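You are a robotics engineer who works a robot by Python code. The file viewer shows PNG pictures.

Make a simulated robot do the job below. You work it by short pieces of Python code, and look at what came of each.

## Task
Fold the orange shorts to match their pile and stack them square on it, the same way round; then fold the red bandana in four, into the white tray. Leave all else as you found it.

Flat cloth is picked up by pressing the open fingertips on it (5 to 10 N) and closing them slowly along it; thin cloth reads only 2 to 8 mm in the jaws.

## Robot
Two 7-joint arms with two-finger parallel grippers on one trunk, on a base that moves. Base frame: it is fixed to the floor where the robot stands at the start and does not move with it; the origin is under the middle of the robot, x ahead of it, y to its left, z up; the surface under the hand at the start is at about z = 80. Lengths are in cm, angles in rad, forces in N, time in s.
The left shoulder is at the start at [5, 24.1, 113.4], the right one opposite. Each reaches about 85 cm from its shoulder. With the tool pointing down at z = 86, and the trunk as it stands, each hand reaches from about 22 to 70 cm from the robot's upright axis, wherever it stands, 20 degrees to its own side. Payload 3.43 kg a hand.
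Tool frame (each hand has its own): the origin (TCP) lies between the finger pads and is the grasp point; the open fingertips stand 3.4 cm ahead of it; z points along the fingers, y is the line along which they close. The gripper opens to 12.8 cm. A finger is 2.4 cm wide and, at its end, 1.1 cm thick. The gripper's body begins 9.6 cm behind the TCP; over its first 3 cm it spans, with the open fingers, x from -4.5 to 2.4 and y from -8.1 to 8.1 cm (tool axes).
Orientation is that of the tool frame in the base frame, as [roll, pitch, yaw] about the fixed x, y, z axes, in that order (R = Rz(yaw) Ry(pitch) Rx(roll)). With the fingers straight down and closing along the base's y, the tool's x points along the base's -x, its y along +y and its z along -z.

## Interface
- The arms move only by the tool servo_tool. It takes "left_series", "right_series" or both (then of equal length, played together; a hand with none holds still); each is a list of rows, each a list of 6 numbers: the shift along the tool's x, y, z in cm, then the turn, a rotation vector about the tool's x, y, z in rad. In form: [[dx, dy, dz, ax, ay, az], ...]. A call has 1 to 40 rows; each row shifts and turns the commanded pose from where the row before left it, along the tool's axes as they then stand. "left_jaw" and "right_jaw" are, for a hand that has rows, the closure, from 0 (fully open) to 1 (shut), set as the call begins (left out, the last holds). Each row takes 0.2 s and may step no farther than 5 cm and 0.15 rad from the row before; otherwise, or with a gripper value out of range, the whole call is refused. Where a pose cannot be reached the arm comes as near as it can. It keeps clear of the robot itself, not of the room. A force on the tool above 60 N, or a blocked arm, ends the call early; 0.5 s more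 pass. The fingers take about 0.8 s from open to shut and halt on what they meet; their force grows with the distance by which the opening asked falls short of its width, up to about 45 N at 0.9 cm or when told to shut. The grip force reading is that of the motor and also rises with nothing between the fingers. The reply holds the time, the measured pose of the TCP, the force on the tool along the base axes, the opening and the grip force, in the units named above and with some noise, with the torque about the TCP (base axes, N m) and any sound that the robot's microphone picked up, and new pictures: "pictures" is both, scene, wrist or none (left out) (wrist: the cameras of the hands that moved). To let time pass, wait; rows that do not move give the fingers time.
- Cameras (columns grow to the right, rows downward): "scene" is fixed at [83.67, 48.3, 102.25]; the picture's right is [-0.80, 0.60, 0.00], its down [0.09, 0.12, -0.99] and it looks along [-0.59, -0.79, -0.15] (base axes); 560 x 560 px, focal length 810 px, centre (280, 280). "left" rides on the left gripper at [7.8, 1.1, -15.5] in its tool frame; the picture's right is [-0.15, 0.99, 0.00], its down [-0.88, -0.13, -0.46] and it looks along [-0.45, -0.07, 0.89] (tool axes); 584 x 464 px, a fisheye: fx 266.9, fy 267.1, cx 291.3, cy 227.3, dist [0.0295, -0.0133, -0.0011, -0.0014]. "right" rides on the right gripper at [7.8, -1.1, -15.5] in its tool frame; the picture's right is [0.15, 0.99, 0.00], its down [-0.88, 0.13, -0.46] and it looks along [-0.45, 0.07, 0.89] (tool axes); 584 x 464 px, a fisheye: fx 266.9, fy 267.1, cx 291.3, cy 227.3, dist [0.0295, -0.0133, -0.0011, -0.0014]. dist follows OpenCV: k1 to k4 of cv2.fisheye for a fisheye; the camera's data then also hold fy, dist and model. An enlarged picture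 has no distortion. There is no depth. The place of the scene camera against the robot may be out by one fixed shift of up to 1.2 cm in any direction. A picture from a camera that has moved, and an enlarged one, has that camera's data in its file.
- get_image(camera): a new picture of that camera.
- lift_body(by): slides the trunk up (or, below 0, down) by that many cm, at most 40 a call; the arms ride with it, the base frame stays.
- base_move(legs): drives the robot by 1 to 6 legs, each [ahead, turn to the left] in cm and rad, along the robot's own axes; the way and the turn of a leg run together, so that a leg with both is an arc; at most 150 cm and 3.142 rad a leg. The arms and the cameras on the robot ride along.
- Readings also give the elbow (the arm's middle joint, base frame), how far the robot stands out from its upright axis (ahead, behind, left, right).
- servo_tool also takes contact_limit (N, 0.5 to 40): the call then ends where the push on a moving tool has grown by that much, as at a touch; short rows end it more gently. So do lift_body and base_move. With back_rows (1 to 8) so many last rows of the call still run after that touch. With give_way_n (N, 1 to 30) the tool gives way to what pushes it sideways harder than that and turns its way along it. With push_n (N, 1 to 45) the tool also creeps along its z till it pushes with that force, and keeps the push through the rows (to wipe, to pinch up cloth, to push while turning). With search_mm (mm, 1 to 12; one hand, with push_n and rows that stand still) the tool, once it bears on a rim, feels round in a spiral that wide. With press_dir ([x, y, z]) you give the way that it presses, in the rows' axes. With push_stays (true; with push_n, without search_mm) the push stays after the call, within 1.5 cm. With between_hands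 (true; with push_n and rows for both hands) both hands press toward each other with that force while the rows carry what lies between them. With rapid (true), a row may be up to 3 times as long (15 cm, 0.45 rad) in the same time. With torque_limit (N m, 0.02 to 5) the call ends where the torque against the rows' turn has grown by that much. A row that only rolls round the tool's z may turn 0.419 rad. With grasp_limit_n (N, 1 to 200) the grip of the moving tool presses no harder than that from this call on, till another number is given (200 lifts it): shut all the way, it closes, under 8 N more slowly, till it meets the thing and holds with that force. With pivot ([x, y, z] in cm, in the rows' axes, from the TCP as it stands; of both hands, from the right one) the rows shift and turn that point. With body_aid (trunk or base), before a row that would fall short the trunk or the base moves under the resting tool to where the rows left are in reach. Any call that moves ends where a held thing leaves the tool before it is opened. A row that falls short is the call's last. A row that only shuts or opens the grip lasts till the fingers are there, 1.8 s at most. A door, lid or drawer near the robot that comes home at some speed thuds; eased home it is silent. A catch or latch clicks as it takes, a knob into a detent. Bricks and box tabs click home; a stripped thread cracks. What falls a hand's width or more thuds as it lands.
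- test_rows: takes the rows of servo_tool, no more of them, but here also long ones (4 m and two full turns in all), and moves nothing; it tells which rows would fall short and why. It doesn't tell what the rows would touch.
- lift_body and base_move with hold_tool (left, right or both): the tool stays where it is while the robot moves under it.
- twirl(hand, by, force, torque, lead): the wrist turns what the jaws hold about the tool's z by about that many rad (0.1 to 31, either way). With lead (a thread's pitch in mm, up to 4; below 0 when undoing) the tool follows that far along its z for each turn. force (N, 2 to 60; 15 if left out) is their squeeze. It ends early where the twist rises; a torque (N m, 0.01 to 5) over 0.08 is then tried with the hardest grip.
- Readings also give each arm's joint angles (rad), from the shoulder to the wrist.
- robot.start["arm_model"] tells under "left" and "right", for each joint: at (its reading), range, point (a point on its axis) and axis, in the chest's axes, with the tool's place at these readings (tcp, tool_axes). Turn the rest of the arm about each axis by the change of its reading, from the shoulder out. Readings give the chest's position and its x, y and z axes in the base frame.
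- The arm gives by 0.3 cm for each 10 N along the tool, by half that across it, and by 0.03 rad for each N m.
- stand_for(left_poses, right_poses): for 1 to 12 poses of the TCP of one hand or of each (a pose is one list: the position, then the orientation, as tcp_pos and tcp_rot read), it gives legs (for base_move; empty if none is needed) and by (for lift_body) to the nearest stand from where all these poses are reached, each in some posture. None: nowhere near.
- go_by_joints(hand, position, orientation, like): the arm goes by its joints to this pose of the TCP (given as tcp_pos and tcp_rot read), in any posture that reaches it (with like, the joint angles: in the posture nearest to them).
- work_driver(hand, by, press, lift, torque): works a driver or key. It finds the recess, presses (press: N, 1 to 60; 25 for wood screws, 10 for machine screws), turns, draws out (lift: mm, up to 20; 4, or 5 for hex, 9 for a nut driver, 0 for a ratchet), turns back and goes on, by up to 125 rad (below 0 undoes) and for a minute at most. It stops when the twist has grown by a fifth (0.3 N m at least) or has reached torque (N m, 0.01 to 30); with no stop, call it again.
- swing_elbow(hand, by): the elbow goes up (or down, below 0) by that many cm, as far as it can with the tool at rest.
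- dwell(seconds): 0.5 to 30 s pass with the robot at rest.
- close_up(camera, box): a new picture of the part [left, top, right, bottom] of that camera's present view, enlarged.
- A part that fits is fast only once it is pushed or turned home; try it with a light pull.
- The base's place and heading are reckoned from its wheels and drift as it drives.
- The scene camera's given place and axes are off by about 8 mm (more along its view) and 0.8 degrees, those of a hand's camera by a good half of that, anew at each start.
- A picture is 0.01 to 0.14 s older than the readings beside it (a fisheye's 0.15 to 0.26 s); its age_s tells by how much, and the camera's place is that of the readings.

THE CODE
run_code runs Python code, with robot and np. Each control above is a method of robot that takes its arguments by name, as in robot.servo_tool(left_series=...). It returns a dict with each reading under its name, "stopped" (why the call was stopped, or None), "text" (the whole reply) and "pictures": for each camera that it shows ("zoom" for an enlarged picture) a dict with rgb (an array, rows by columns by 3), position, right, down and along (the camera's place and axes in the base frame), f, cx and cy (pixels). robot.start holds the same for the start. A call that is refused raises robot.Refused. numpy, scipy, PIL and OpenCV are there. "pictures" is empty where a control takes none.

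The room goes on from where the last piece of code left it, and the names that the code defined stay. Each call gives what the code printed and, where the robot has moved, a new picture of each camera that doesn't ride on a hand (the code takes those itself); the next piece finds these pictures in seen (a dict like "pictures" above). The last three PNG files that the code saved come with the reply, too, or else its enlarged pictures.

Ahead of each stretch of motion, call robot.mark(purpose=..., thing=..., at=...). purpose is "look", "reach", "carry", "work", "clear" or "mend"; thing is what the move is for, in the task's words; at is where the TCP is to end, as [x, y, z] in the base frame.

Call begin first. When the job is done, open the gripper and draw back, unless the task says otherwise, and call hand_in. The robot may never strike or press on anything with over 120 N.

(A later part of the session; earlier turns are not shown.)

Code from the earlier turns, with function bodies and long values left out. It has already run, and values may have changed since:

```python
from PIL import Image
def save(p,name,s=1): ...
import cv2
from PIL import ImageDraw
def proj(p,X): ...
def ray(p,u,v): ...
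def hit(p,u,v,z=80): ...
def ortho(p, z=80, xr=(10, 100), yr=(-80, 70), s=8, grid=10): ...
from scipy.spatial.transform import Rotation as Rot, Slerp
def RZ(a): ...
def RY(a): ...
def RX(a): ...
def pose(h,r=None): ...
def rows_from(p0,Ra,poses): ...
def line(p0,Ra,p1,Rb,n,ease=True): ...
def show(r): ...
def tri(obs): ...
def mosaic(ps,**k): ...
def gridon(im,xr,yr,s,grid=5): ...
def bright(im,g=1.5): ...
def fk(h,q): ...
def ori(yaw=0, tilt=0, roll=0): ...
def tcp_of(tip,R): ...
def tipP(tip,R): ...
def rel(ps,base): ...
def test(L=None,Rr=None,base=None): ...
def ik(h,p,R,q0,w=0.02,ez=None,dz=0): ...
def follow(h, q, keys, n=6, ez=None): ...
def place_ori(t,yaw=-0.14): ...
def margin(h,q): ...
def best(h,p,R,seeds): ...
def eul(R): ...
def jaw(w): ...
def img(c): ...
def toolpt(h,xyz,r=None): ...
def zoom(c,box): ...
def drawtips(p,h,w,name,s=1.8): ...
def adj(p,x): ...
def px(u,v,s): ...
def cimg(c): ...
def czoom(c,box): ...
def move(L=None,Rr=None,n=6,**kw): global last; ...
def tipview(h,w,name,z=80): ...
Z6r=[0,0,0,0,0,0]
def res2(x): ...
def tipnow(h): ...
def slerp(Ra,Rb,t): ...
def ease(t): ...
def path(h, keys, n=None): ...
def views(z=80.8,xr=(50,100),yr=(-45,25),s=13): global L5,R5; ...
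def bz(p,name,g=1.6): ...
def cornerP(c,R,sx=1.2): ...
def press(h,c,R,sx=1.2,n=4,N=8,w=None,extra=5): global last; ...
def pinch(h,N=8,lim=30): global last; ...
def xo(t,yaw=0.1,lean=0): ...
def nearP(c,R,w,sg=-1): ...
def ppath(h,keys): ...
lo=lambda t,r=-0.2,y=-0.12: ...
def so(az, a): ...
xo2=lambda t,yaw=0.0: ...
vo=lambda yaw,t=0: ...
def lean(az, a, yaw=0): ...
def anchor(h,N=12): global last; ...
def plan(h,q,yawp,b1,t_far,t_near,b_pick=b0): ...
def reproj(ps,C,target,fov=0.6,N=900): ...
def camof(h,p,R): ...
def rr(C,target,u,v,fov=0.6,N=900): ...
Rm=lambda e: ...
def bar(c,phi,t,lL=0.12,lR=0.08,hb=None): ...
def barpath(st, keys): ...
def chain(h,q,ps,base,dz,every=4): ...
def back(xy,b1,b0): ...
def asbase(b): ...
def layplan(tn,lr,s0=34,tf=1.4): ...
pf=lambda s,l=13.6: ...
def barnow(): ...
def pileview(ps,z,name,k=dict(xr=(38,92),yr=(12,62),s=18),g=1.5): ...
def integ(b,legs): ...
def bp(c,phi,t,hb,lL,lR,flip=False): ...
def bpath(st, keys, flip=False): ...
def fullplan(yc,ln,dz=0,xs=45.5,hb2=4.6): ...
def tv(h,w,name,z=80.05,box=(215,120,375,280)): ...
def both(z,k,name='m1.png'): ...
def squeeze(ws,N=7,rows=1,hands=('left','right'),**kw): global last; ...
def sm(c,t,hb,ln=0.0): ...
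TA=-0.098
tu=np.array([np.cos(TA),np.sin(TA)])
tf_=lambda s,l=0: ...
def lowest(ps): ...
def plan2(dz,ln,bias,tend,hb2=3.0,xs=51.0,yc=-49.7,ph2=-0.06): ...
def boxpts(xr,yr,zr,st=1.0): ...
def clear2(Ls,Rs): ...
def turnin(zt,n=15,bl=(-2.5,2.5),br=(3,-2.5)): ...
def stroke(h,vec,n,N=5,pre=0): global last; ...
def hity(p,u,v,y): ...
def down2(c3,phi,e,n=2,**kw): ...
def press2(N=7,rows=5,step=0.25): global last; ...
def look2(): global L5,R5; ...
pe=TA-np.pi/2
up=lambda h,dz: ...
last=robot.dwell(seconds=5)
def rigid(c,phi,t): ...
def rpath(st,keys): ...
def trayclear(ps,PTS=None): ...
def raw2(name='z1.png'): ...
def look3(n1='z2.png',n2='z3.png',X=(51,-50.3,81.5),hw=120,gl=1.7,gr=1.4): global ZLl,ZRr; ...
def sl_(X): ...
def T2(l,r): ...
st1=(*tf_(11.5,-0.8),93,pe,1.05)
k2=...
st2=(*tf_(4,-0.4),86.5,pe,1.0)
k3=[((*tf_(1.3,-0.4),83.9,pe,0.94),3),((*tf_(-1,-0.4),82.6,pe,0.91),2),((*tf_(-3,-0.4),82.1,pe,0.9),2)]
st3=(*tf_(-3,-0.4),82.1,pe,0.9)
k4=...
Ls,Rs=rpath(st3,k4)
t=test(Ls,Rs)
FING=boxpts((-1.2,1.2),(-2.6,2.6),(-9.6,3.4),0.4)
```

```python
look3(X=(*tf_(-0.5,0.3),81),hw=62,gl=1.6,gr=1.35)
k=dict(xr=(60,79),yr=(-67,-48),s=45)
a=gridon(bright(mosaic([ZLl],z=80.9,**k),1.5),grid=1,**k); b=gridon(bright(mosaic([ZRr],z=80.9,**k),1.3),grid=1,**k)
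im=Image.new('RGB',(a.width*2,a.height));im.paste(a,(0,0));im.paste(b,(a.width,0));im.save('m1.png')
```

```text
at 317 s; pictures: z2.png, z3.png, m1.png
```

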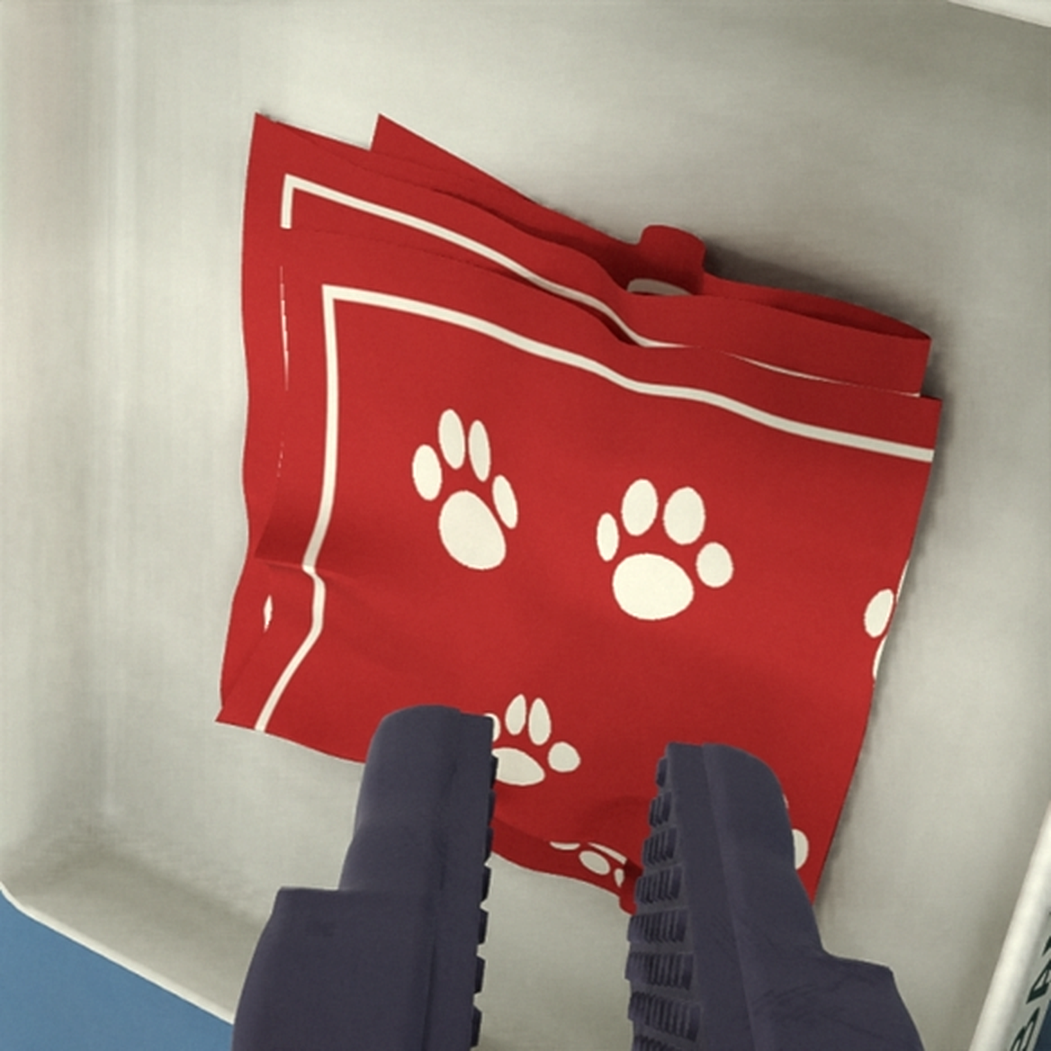

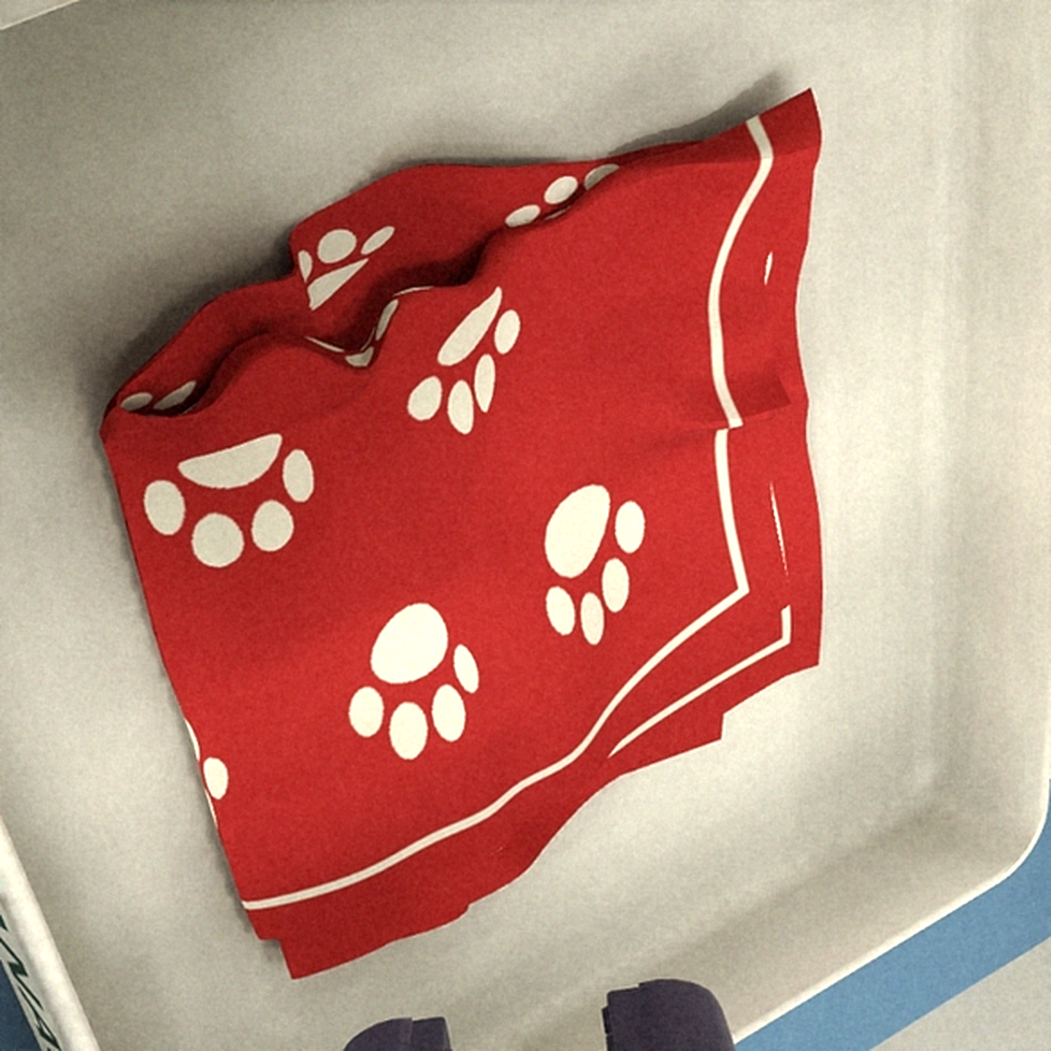

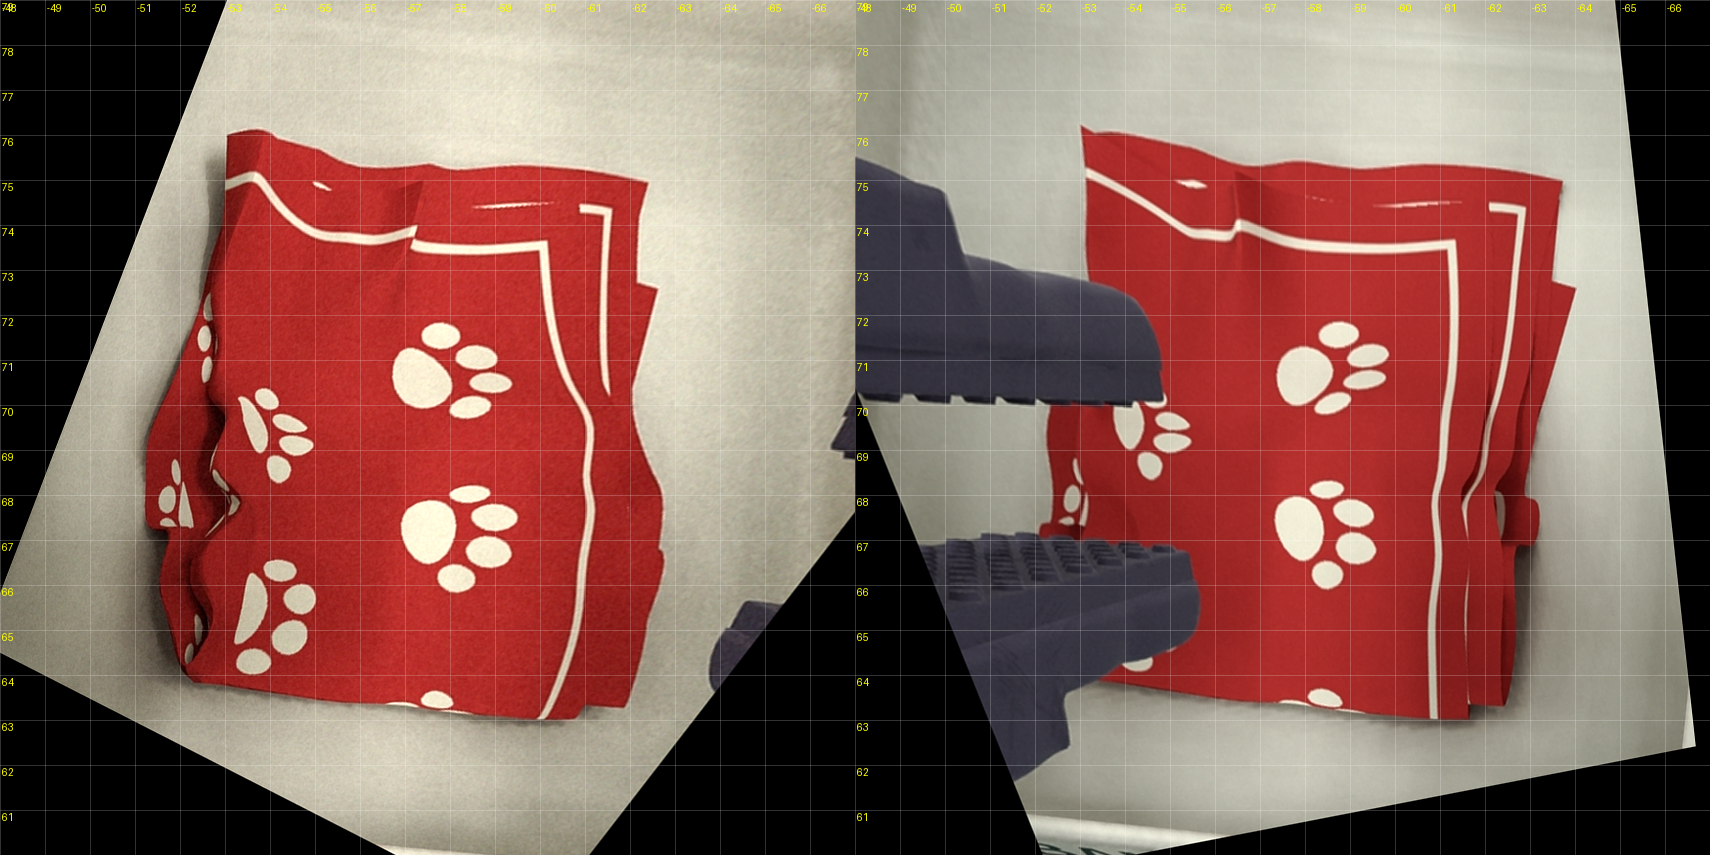

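```python
pts={'far-right corner (2nd layer)':((819,664),(256,114)),'3rd layer corner':((722,738),(379,115)),'top white corner':((745,590),(328,290)),'far-left corner':((811,89),(217,720)),'near-right inner':((292,978),(930,337)),'near-right top':((258,936),(941,401)),'ridge end':((785,378),(258,556)),'pad1':((578,531),(472,530)),'pad2':((409,643),(652,586)),'toe at fold':((216,778),(879,612)),'row2 toe':((461,412),(541,720)),'lower toe':((336,245),(595,862))}
for n_,(l,r) in pts.items(): print(n_,end=': '); T2(l,r)
# outline area
for nm,P,zz in (('L',ZLl,80.7),('R',ZRr,80.7)):
    k=dict(xr=(60,79),yr=(-67,-48),s=20); a=np.array(mosaic([P],z=zz,**k)).astype(float)
    m=((a[...,0]>1.8*a[...,1])&(a[...,0]>40)).astype(np.uint8); cs,_=cv2.findContours(m,cv2.RETR_EXTERNAL,cv2.CHAIN_APPROX_NONE)
    allp=np.vstack([c_ for c_ in cs if cv2.contourArea(c_)>100]); hull=cv2.convexHull(allp)
    print(nm,'hull area',cv2.contourArea(hull)/400,'rect',np.array(cv2.minAreaRect(hull)[1])/20)
```

```text
far-right corner (2nd layer): [ 75.9 -63.5  79.7] [ 6.5  -4.79 79.7 ] [0.03, 0.03]
3rd layer corner: [ 73.5 -63.7  79.6] [ 4.13 -5.22 79.6 ] [0.03, 0.03]
top white corner: [ 74.3 -60.9  79.8] [ 4.65 -2.36 79.8 ] [0.02, 0.02]
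far-left corner: [ 76.  -53.1  80.9] [ 5.58  5.57 80.9 ] [0.05, 0.05]
near-right inner: [ 63.5 -62.3  80.4] [-5.96 -4.81 80.4 ] [0.04, 0.04]
near-right top: [ 63.3 -61.4  80.1] [-6.25 -3.93 80.1 ] [0.04, 0.04]
ridge end: [ 74.7 -56.7  81.3] [ 4.64  1.86 81.3 ] [0.04, 0.04]
pad1: [ 71.  -57.8  80.3] [ 1.07  0.41 80.3 ] [0.04, 0.04]
pad2: [ 67.4 -57.7  80.5] [-2.53  0.15 80.5 ] [0.04, 0.04]
toe at fold: [ 63.7 -58.2  80.3] [-6.16 -0.71 80.3 ] [0.05, 0.05]
row2 toe: [ 69.3 -54.9  80.5] [-0.91  3.13 80.5 ] [0.03, 0.03]
lower toe: [ 68.4 -52.2  79.9] [-2.07  5.72 79.9 ] [0.05, 0.05]
L hull area 132.83625 rect [11.79869003 12.4822403 ]
R hull area 134.23375 rect [11.41307678 12.41308899]
at 317 s; pictures: none, as the robot has not moved
```

```python
cN,phN=barnow(); print(cN,phN); print([l for l in last['text'].split('\n') if 'allow' in l])
stN=(*cN,pe,0.55,2.345,0.41,-0.134)
l,r=bp(stN[:3],*stN[3:],flip=True)
for h,P in (('left',l),('right',r)):
    print(np.round(P[0]-pose(h)[0],2),np.round(Rot.from_matrix(P[1].T@pose(h)[1]).magnitude(),3))
def wristp(P): return P[0]-30*P[1][:,2]
for nm,ph,e in (('left far',TA-np.pi,(3.95,-0.37,-0.75)),('right far',TA,(3.95,0.75,0.37))):
    stE=(*tf_(-0.85,1.0),86.5,ph,0,*e)
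    mid=(np.array(stN)+np.array(stE))/2+np.array([0,0,2,0,0,0.6,0,0])
    Ls,Rs=bpath(stN,[(mid,8),(stE,8),((*tf_(-0.85,1.0),80.8,ph,0,*e),2),((*tf_(-0.85,1.0),80.8,ph,0,e[0]+0.8,*e[1:]),1)],flip=True)
    print(nm,test(Ls,Rs)[:400]); print(clear2(Ls,Rs)); print(trayclear(Ls)[-4:],trayclear(Rs)[-4:],wristp(Ls[-1]).round(1),wristp(Rs[-1]).round(1))
    for h,P in (('left',Ls),('right',Rs)):
        r=np.array(rows_from(*pose(h),P)); print(np.linalg.norm(r[:,:3],axis=1).max(),np.linalg.norm(r[:,3:],axis=1).max())
am=robot.start['arm_model']; print(am['left'])
```

```text
[ 61.91536493 -57.70863432  92.56497201] -1.6582521641777805
["left joints allow a turn about the tool's z of: [2.793, -3.316]", "right joints allow a turn about the tool's z of: [1.047, -5.585]"]
[-0.01 -0.04 -0.05] 0.012
[-0.02  0.05  0.03] 0.007
left far left hand would fall short: row 10, 11, 12, 13, 18, 19 (row 10: joint 4 at its end (1 is at the shoulder); short by 0.7 cm and 0.052 rad; no clear posture reaches the last pose from here; it does with the base 10.0 cm ahead and 0.0 to the left and the trunk moved by -15.0; it does with the tool turned by [-0.384, -0.332, -0.14] rad about the base axes; with body_aid the robot looks for a place fro
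[2.7, 3.1, 3.4, 3.8, 4.1, 4.3, 4.5, 4.8, 4.7, 4.4, 4.2, 3.9, 3.7, 3.4, 3.2, 3.0, 3.0, 3.0, 4.5]
[14.5, 11.6, 8.8, 8.8] [12.9, 10.3, 8.0, 8.4] [ 61.9 -56.3 111.9] [ 41.8 -54.3 105.2]
2.8500000000000085 0.11414410814797263
2.8500000000000085 0.11031755284242473
right far right hand would fall short: row 12, 13, 14, 18, 19 (row 12: the arm is stretched; short by 1.0 cm and 0.105 rad; no clear posture reaches the last pose from here; it does with the base 10.0 cm ahead and 0.0 to the left and the trunk moved by -15.0; it does with the tool turned by [0.314, -0.401, 0.14] rad about the base axes; with body_aid the robot looks for a place from which the rows are in re
[2.8, 3.1, 3.5, 3.9, 4.1, 4.3, 4.4, 4.5, 4.3, 4.1, 3.9, 3.7, 3.5, 3.4, 3.2, 3.0, 3.0, 3.0, 4.5]
[12.9, 10.3, 8.0, 8.4] [14.5, 11.6, 8.8, 8.8] [ 41.8 -54.3 105.2] [ 61.9 -56.3 111.9]
2.8500000000000085 0.10582258138510259
2.8500000000000085 0.10818515389091932
{'at': [1.77971, 0.62762, -1.40482, 2.05705, 1.85947, -1.74097, 1.47341], 'range': [[-1.15192, 2.96706], [-0.40143, 2.56563], [-2.56563, 2.56563], [0.03491, 2.51327], [-2.86234, 2.86234], [-2.00713, 2.00713], [-3.00197, 3.00197]], 'point': [[5.0, 17.68, 0.0], [5.0, 24.12, 0.0], [12.36, 29.58, 1.56], [30.61, 40.72, 5.77], [33.47, 31.6, 7.97], [35.52, 11.61, 11.45], [35.52, 11.6, 5.95]], 'axis': [[0.0, -1.0, 0.0], [-0.2074, 0.0, 0.9782], [-0.7918, -0.5872, -0.1679], [0.2995, -0.1337, -0.9447], [-0.1005, 0.9802, -0.1706], [-0.9948, -0.1019, 0.0003], [0.0002, 0.0013, 1.0]], 'slides': [False, False, False, False, False, False, False], 'tcp': [35.52, 11.58, -12.15], 'tool_axes': [[-1.0, -0.0046, 0.0002], [-0.0046, 1.0, -0.0013], [-0.0002, -0.0013, -1.0]]}
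at 317 s; pictures: scene
```

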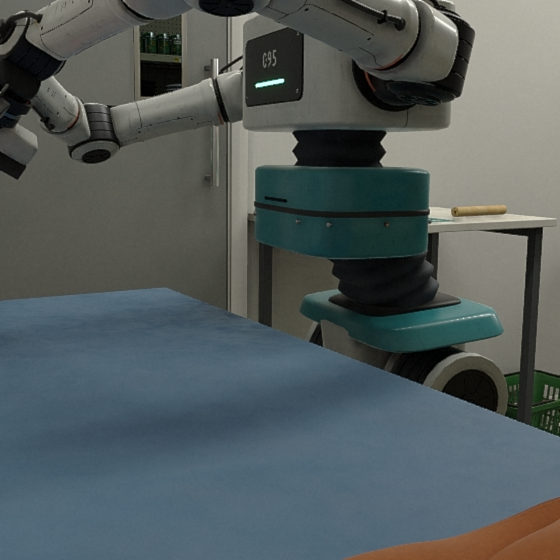

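```python
AL=pose('left')[1].copy(); AR=pose('right')[1].copy()
def corner(A):
    P=np.array([[x,y,3.4] for x in (-1.1,1.1) for y in (-0.95,0.95)]); W=P@A.T; return W[np.argmin(W[:,2])]
print(corner(AL),corner(AR))
def cpose(X,A): return (np.array(X,float)-corner(A),A)
def cnow(h): p,A=pose(h); return p+corner(A)
gl=cpose([72.7,-53.3,83.3],AL); gr=cpose([71.7,-60.7,83.3],AR)
Ls=line(*pose('left'),*gl,6);Rs=line(*pose('right'),*gr,6)
ext=[cpose([72.7,-53.3,80.3],AL)]*2,[cpose([71.7,-60.7,80.3],AR),cpose([71.5,-63.2,80.3],AR)]
FS=boxpts((-1.2,1.2),(-2.2,2.2),(-9.6,1.0),0.4)
t=test(Ls+ext[0],Rs+ext[1]); print(t[:300],clear2(Ls,Rs),trayclear(Ls,FS),trayclear(Rs,FS))
def overlay(P,name,pts,g):
    im=bright(Image.fromarray(P['rgb']).resize((1051,1051),Image.LANCZOS),g); d=ImageDraw.Draw(im)
    for X,col in pts:
        u,v=(proj(P,X)+.5)*1.8; d.ellipse([u-6,v-6,u+6,v+6],outline=col,width=2)
    im.save(name)
def lookpins(X,hw=85,zf=80.6):
    look3(X=X,hw=hw)
    pts=[]
    for h in ('left','right'):
        c_=cnow(h); pts+=[(c_,(0,255,0)),([c_[0],c_[1],zf],(0,255,255))]
    overlay(ZRr,'z2.png',pts,1.35); overlay(ZLl,'z3.png',pts,1.6)
    k=dict(xr=(60,79),yr=(-67,-48),s=45)
    a=gridon(bright(mosaic([ZLl],z=zf,**k),1.5),grid=1,**k); b=gridon(bright(mosaic([ZRr],z=zf,**k),1.3),grid=1,**k)
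    im=Image.new('RGB',(a.width*2,a.height));im.paste(a,(0,0));im.paste(b,(a.width,0));im.save('m1.png')
if t.startswith('every'):
    robot.mark(purpose='mend',thing='red bandana: spread its gathered width in the tray',at=[70.5,-57,84.3])
    move(Ls,Rs,left_jaw=jaw(0.25),right_jaw=jaw(0.25))
    print(cnow('left'),cnow('right'))
    lookpins((70,-57,80.8),hw=105)
```

```text
[ 0.97066081 -0.44136868 -3.5405524 ] [ 0.95754839 -0.71629173 -3.4989323 ]
every row is in reach [2.6, 2.7, 2.8, 2.9, 3.0, 3.1] [9.5, 8.1, 7.3, 5.8, 4.5, 3.7] [9.8, 8.4, 7.4, 6.9, 5.4, 4.4]
t 318.7 stopped None
left [71.68, -52.87, 86.77] [2.562, 0.351, 1.251] F [0.1, 1.0, 1.5] w 0.54 g 0.0 el [43.9, -19.0, 112.3]
right [70.77, -59.98, 86.71] [-2.587, 0.115, -1.606] F [1.0, -1.2, 2.0] w 0.46 g 0.1 el [30.7, -73.6, 104.6]
chest [2.56, -41.22, 113.63] base [2.6, -41.41, -0.228]
[ 72.65414948 -53.32331991  83.23191664] [ 71.72744521 -60.71782323  83.21551641]
at 319 s; pictures: scene, z2.png, z3.png, m1.png
```

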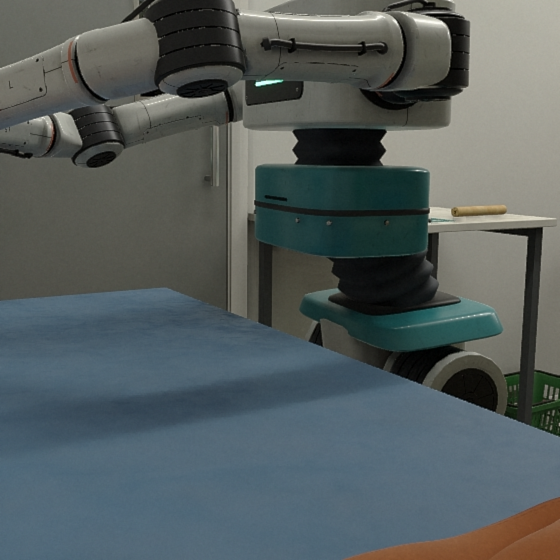

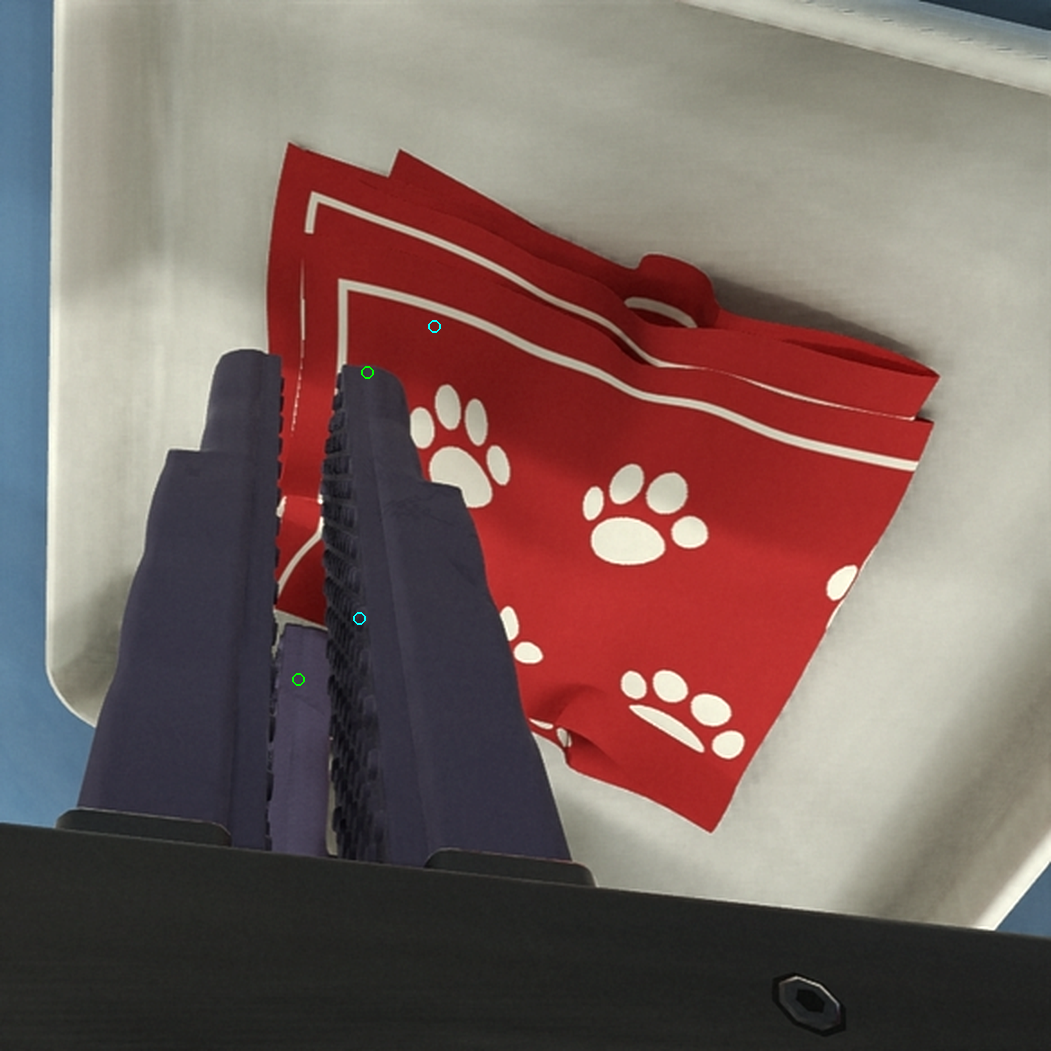

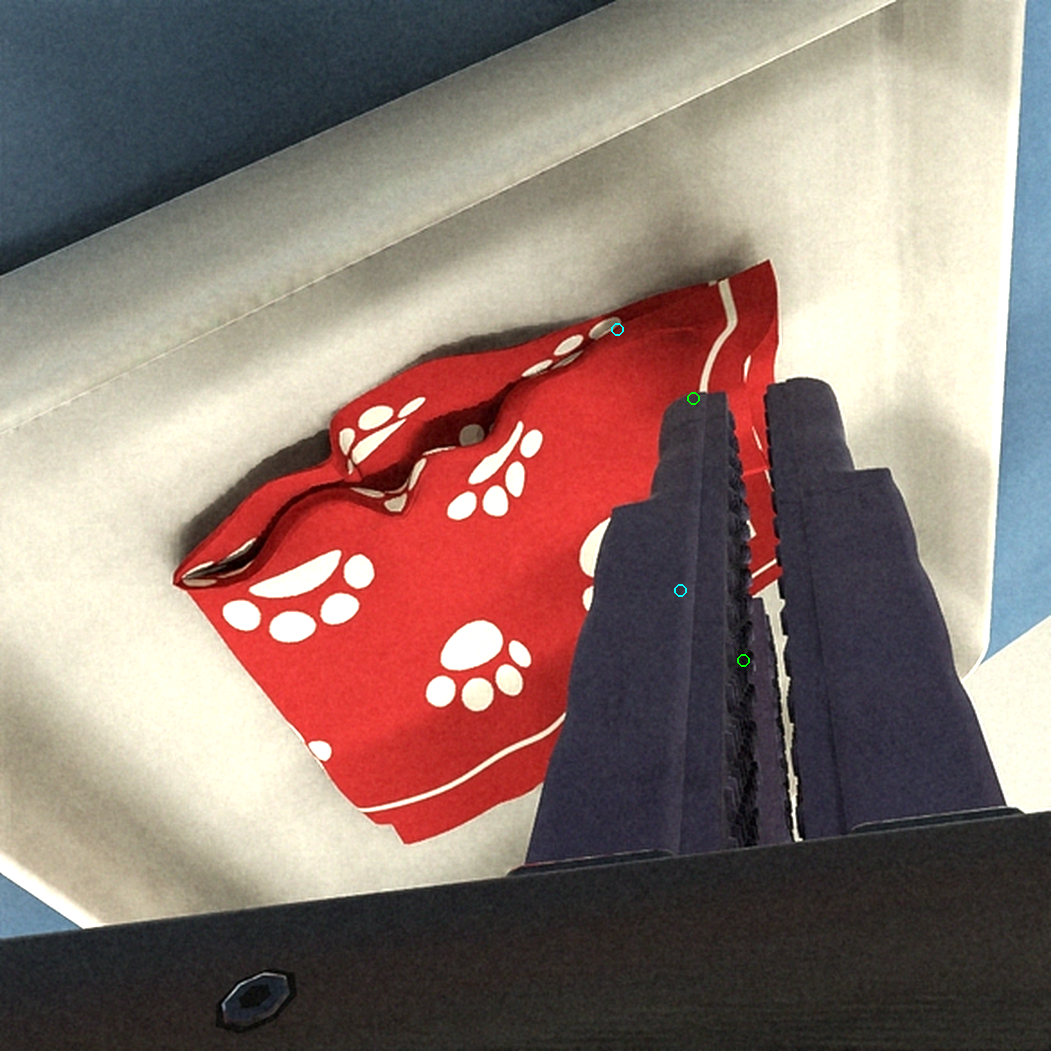

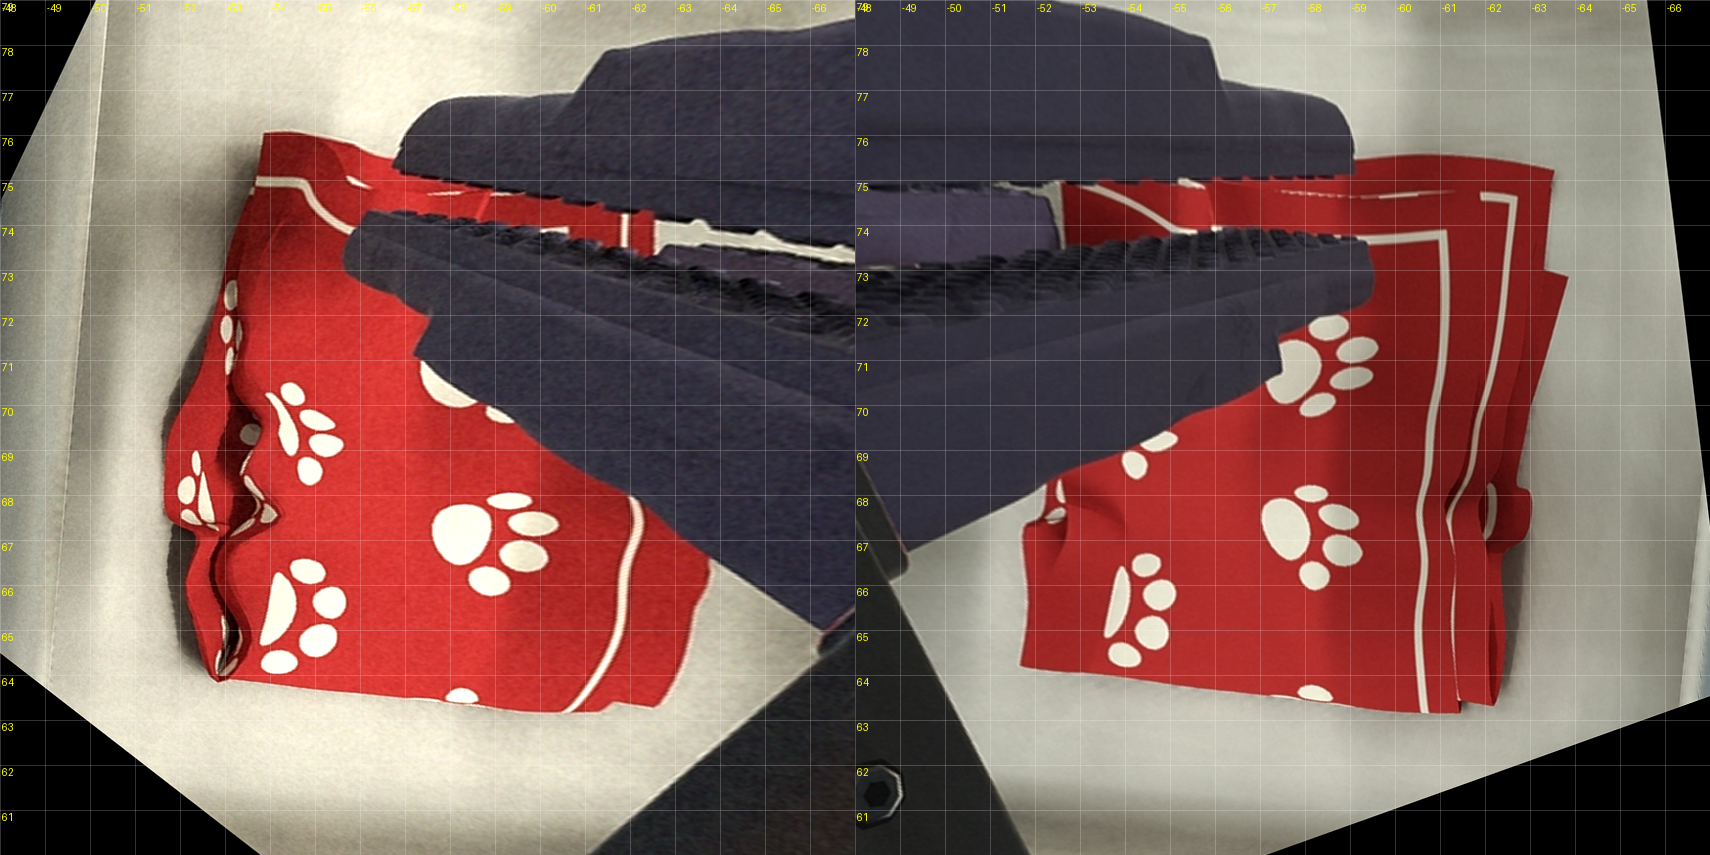

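```python
gl=cpose([72.8,-53.45,80.9],AL); gr=cpose([71.8,-60.8,80.9],AR)
move(line(*pose('left'),*gl,2,False),line(*pose('right'),*gr,2,False))
anchor('left',10); print(cnow('left'))
tl=np.array([-tu[1],tu[0],0])
def pull(h,vec,n,N=9,pre=4):
    global last
    A=pose(h)[1]; d=A.T@np.array([0,0,-1.]); s=A.T@(np.array(vec,float)/n)
    rows=([list(map(float,d*0.3))+[0,0,0]]+[Z6r]*(pre-1) if pre else [])+[list(map(float,s))+[0,0,0]]*n+[Z6r]
    last=robot.servo_tool(**{h+'_series':rows},push_n=N,press_dir=d.tolist())
    print(h,cnow('left').round(2),cnow('right').round(2),last['left_ft_force'],last['right_ft_force'],last['stopped'],last['time'],[l for l in last['text'].split('\n') if 'reach' in l])
pull('right',-0.95*tl,3)
lookpins((70,-57.5,80.8),hw=115)
```

```text
t 320.0 stopped None
left [71.88, -53.03, 84.42] [2.564, 0.347, 1.251] F [-0.7, 0.9, 1.8] w 0.13 g 0.1 el [43.8, -19.8, 110.8]
right [70.77, -60.13, 84.37] [-2.588, 0.126, -1.602] F [0.2, -1.0, 0.9] w 0.23 g 0.2 el [30.4, -73.4, 103.6]
chest [2.56, -41.22, 113.63] base [2.6, -41.41, -0.228]
left anchored [ 73.36 -54.58  81.48] [-0.9, 1.9, 9.3] None
[ 72.87592265 -53.52124117  80.60900939]
right [ 72.9  -53.56  80.6 ] [ 71.77 -61.38  80.6 ] [-1.4, 1.8, 10.0] [0.0, 1.9, 8.7] None 323.0 []
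at 323 s; pictures: scene, z2.png, z3.png, m1.png
```

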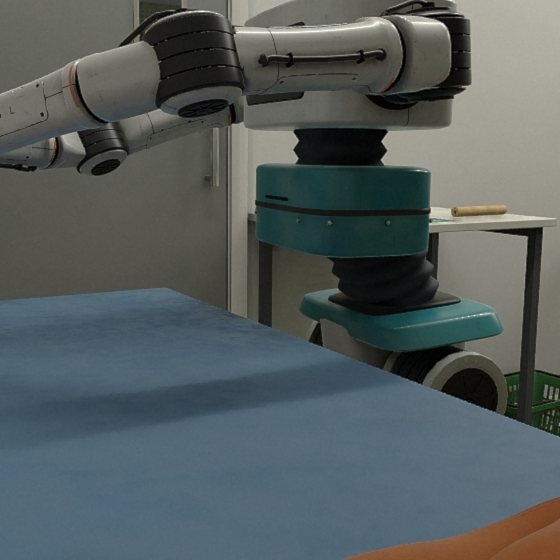

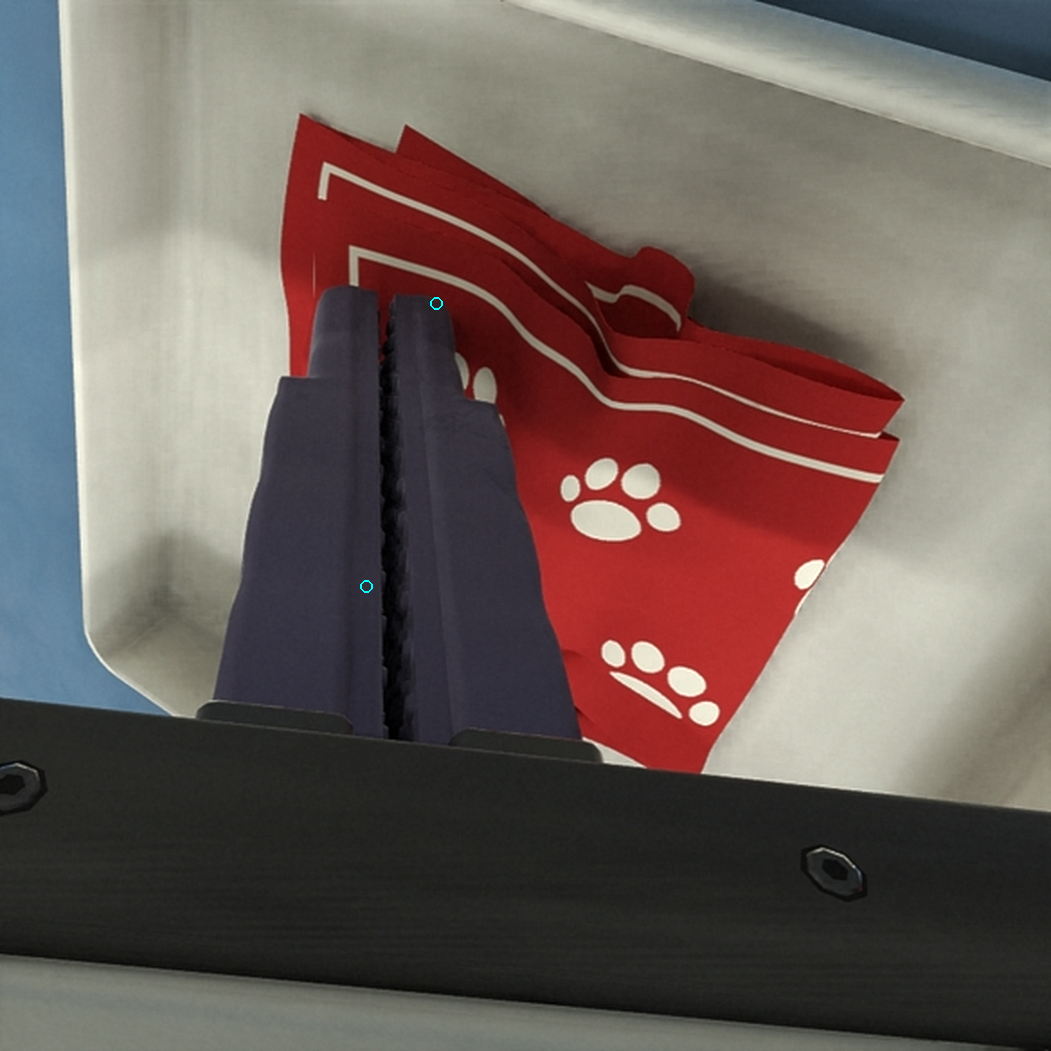

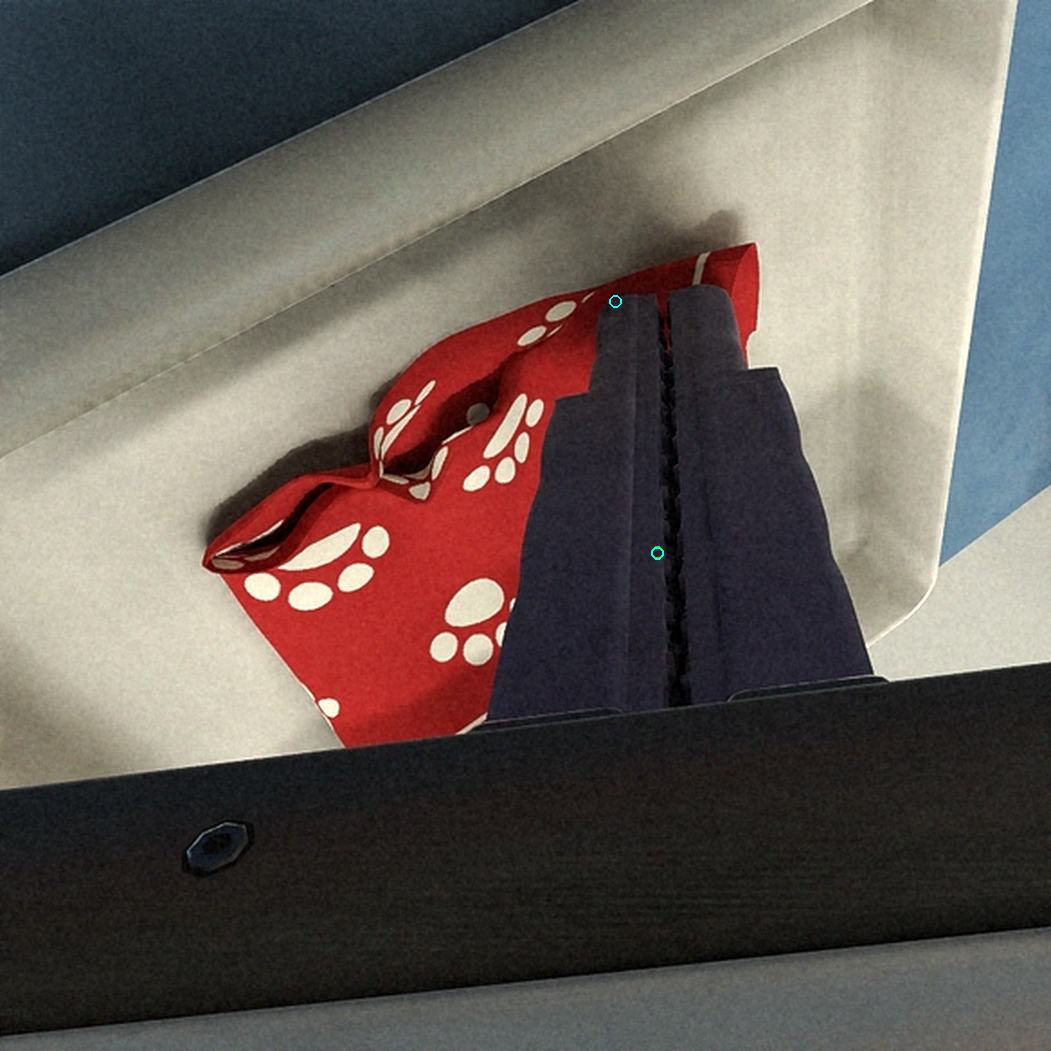

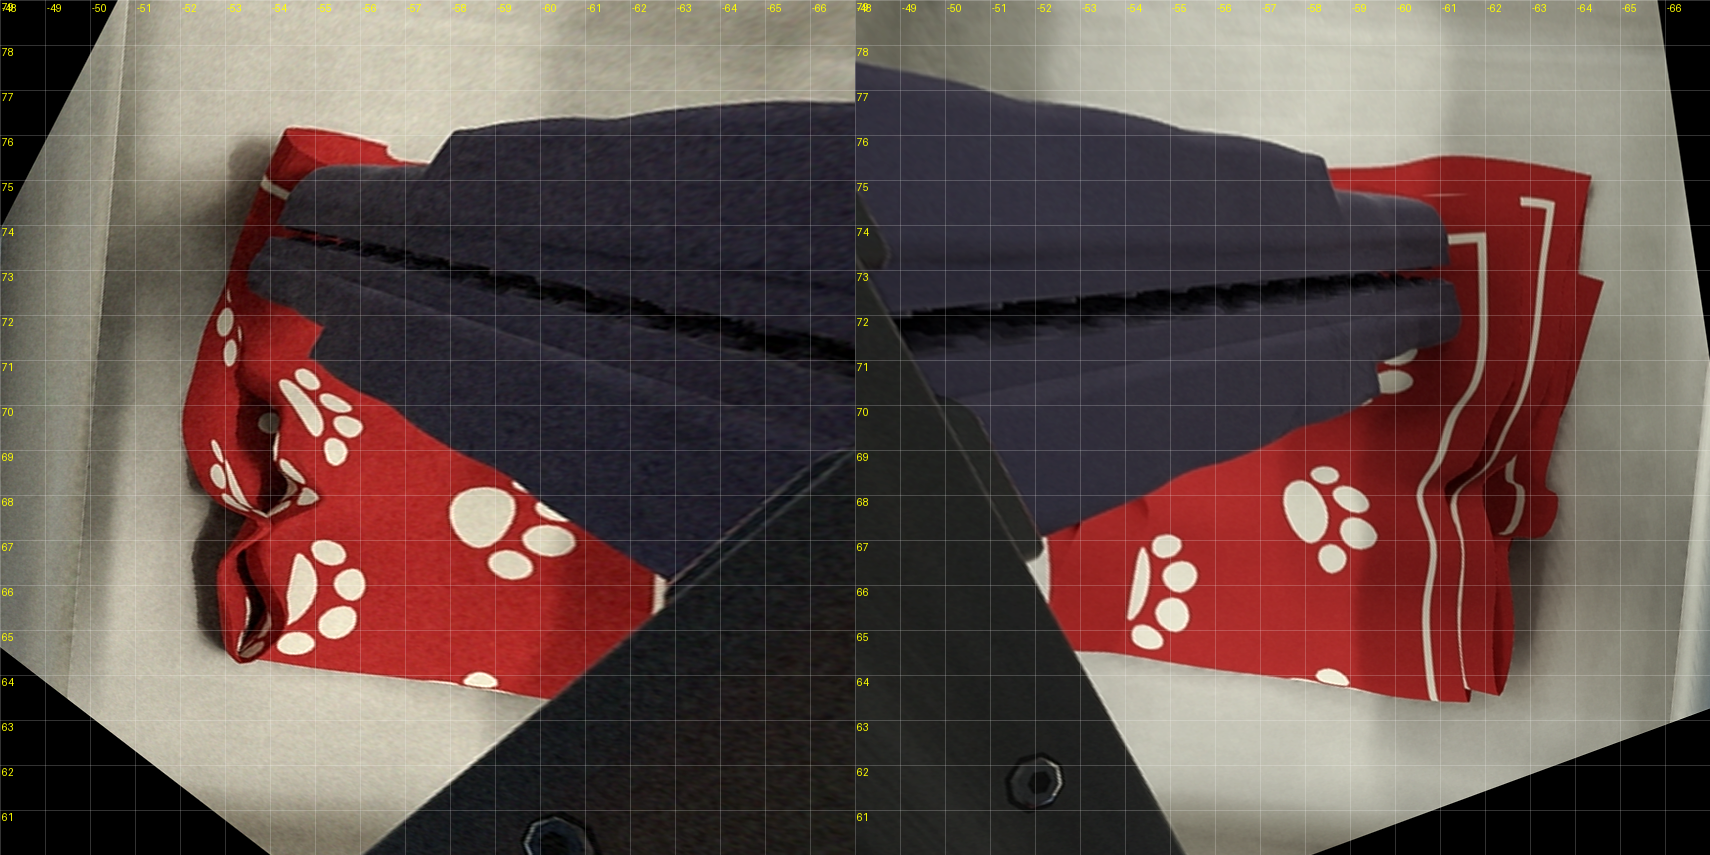

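```python
prevL,prevR=ZLl,ZRr
pull('right',-0.95*tl,3,pre=0)
lookpins((70,-57.5,80.8),hw=115)
```

```text
right [ 72.9  -53.65  80.6 ] [ 71.67 -62.25  80.6 ] [-0.9, 0.2, 9.5] [0.2, 1.1, 9.6] None 324.0 []
at 324 s; pictures: scene, z2.png, z3.png, m1.png
```

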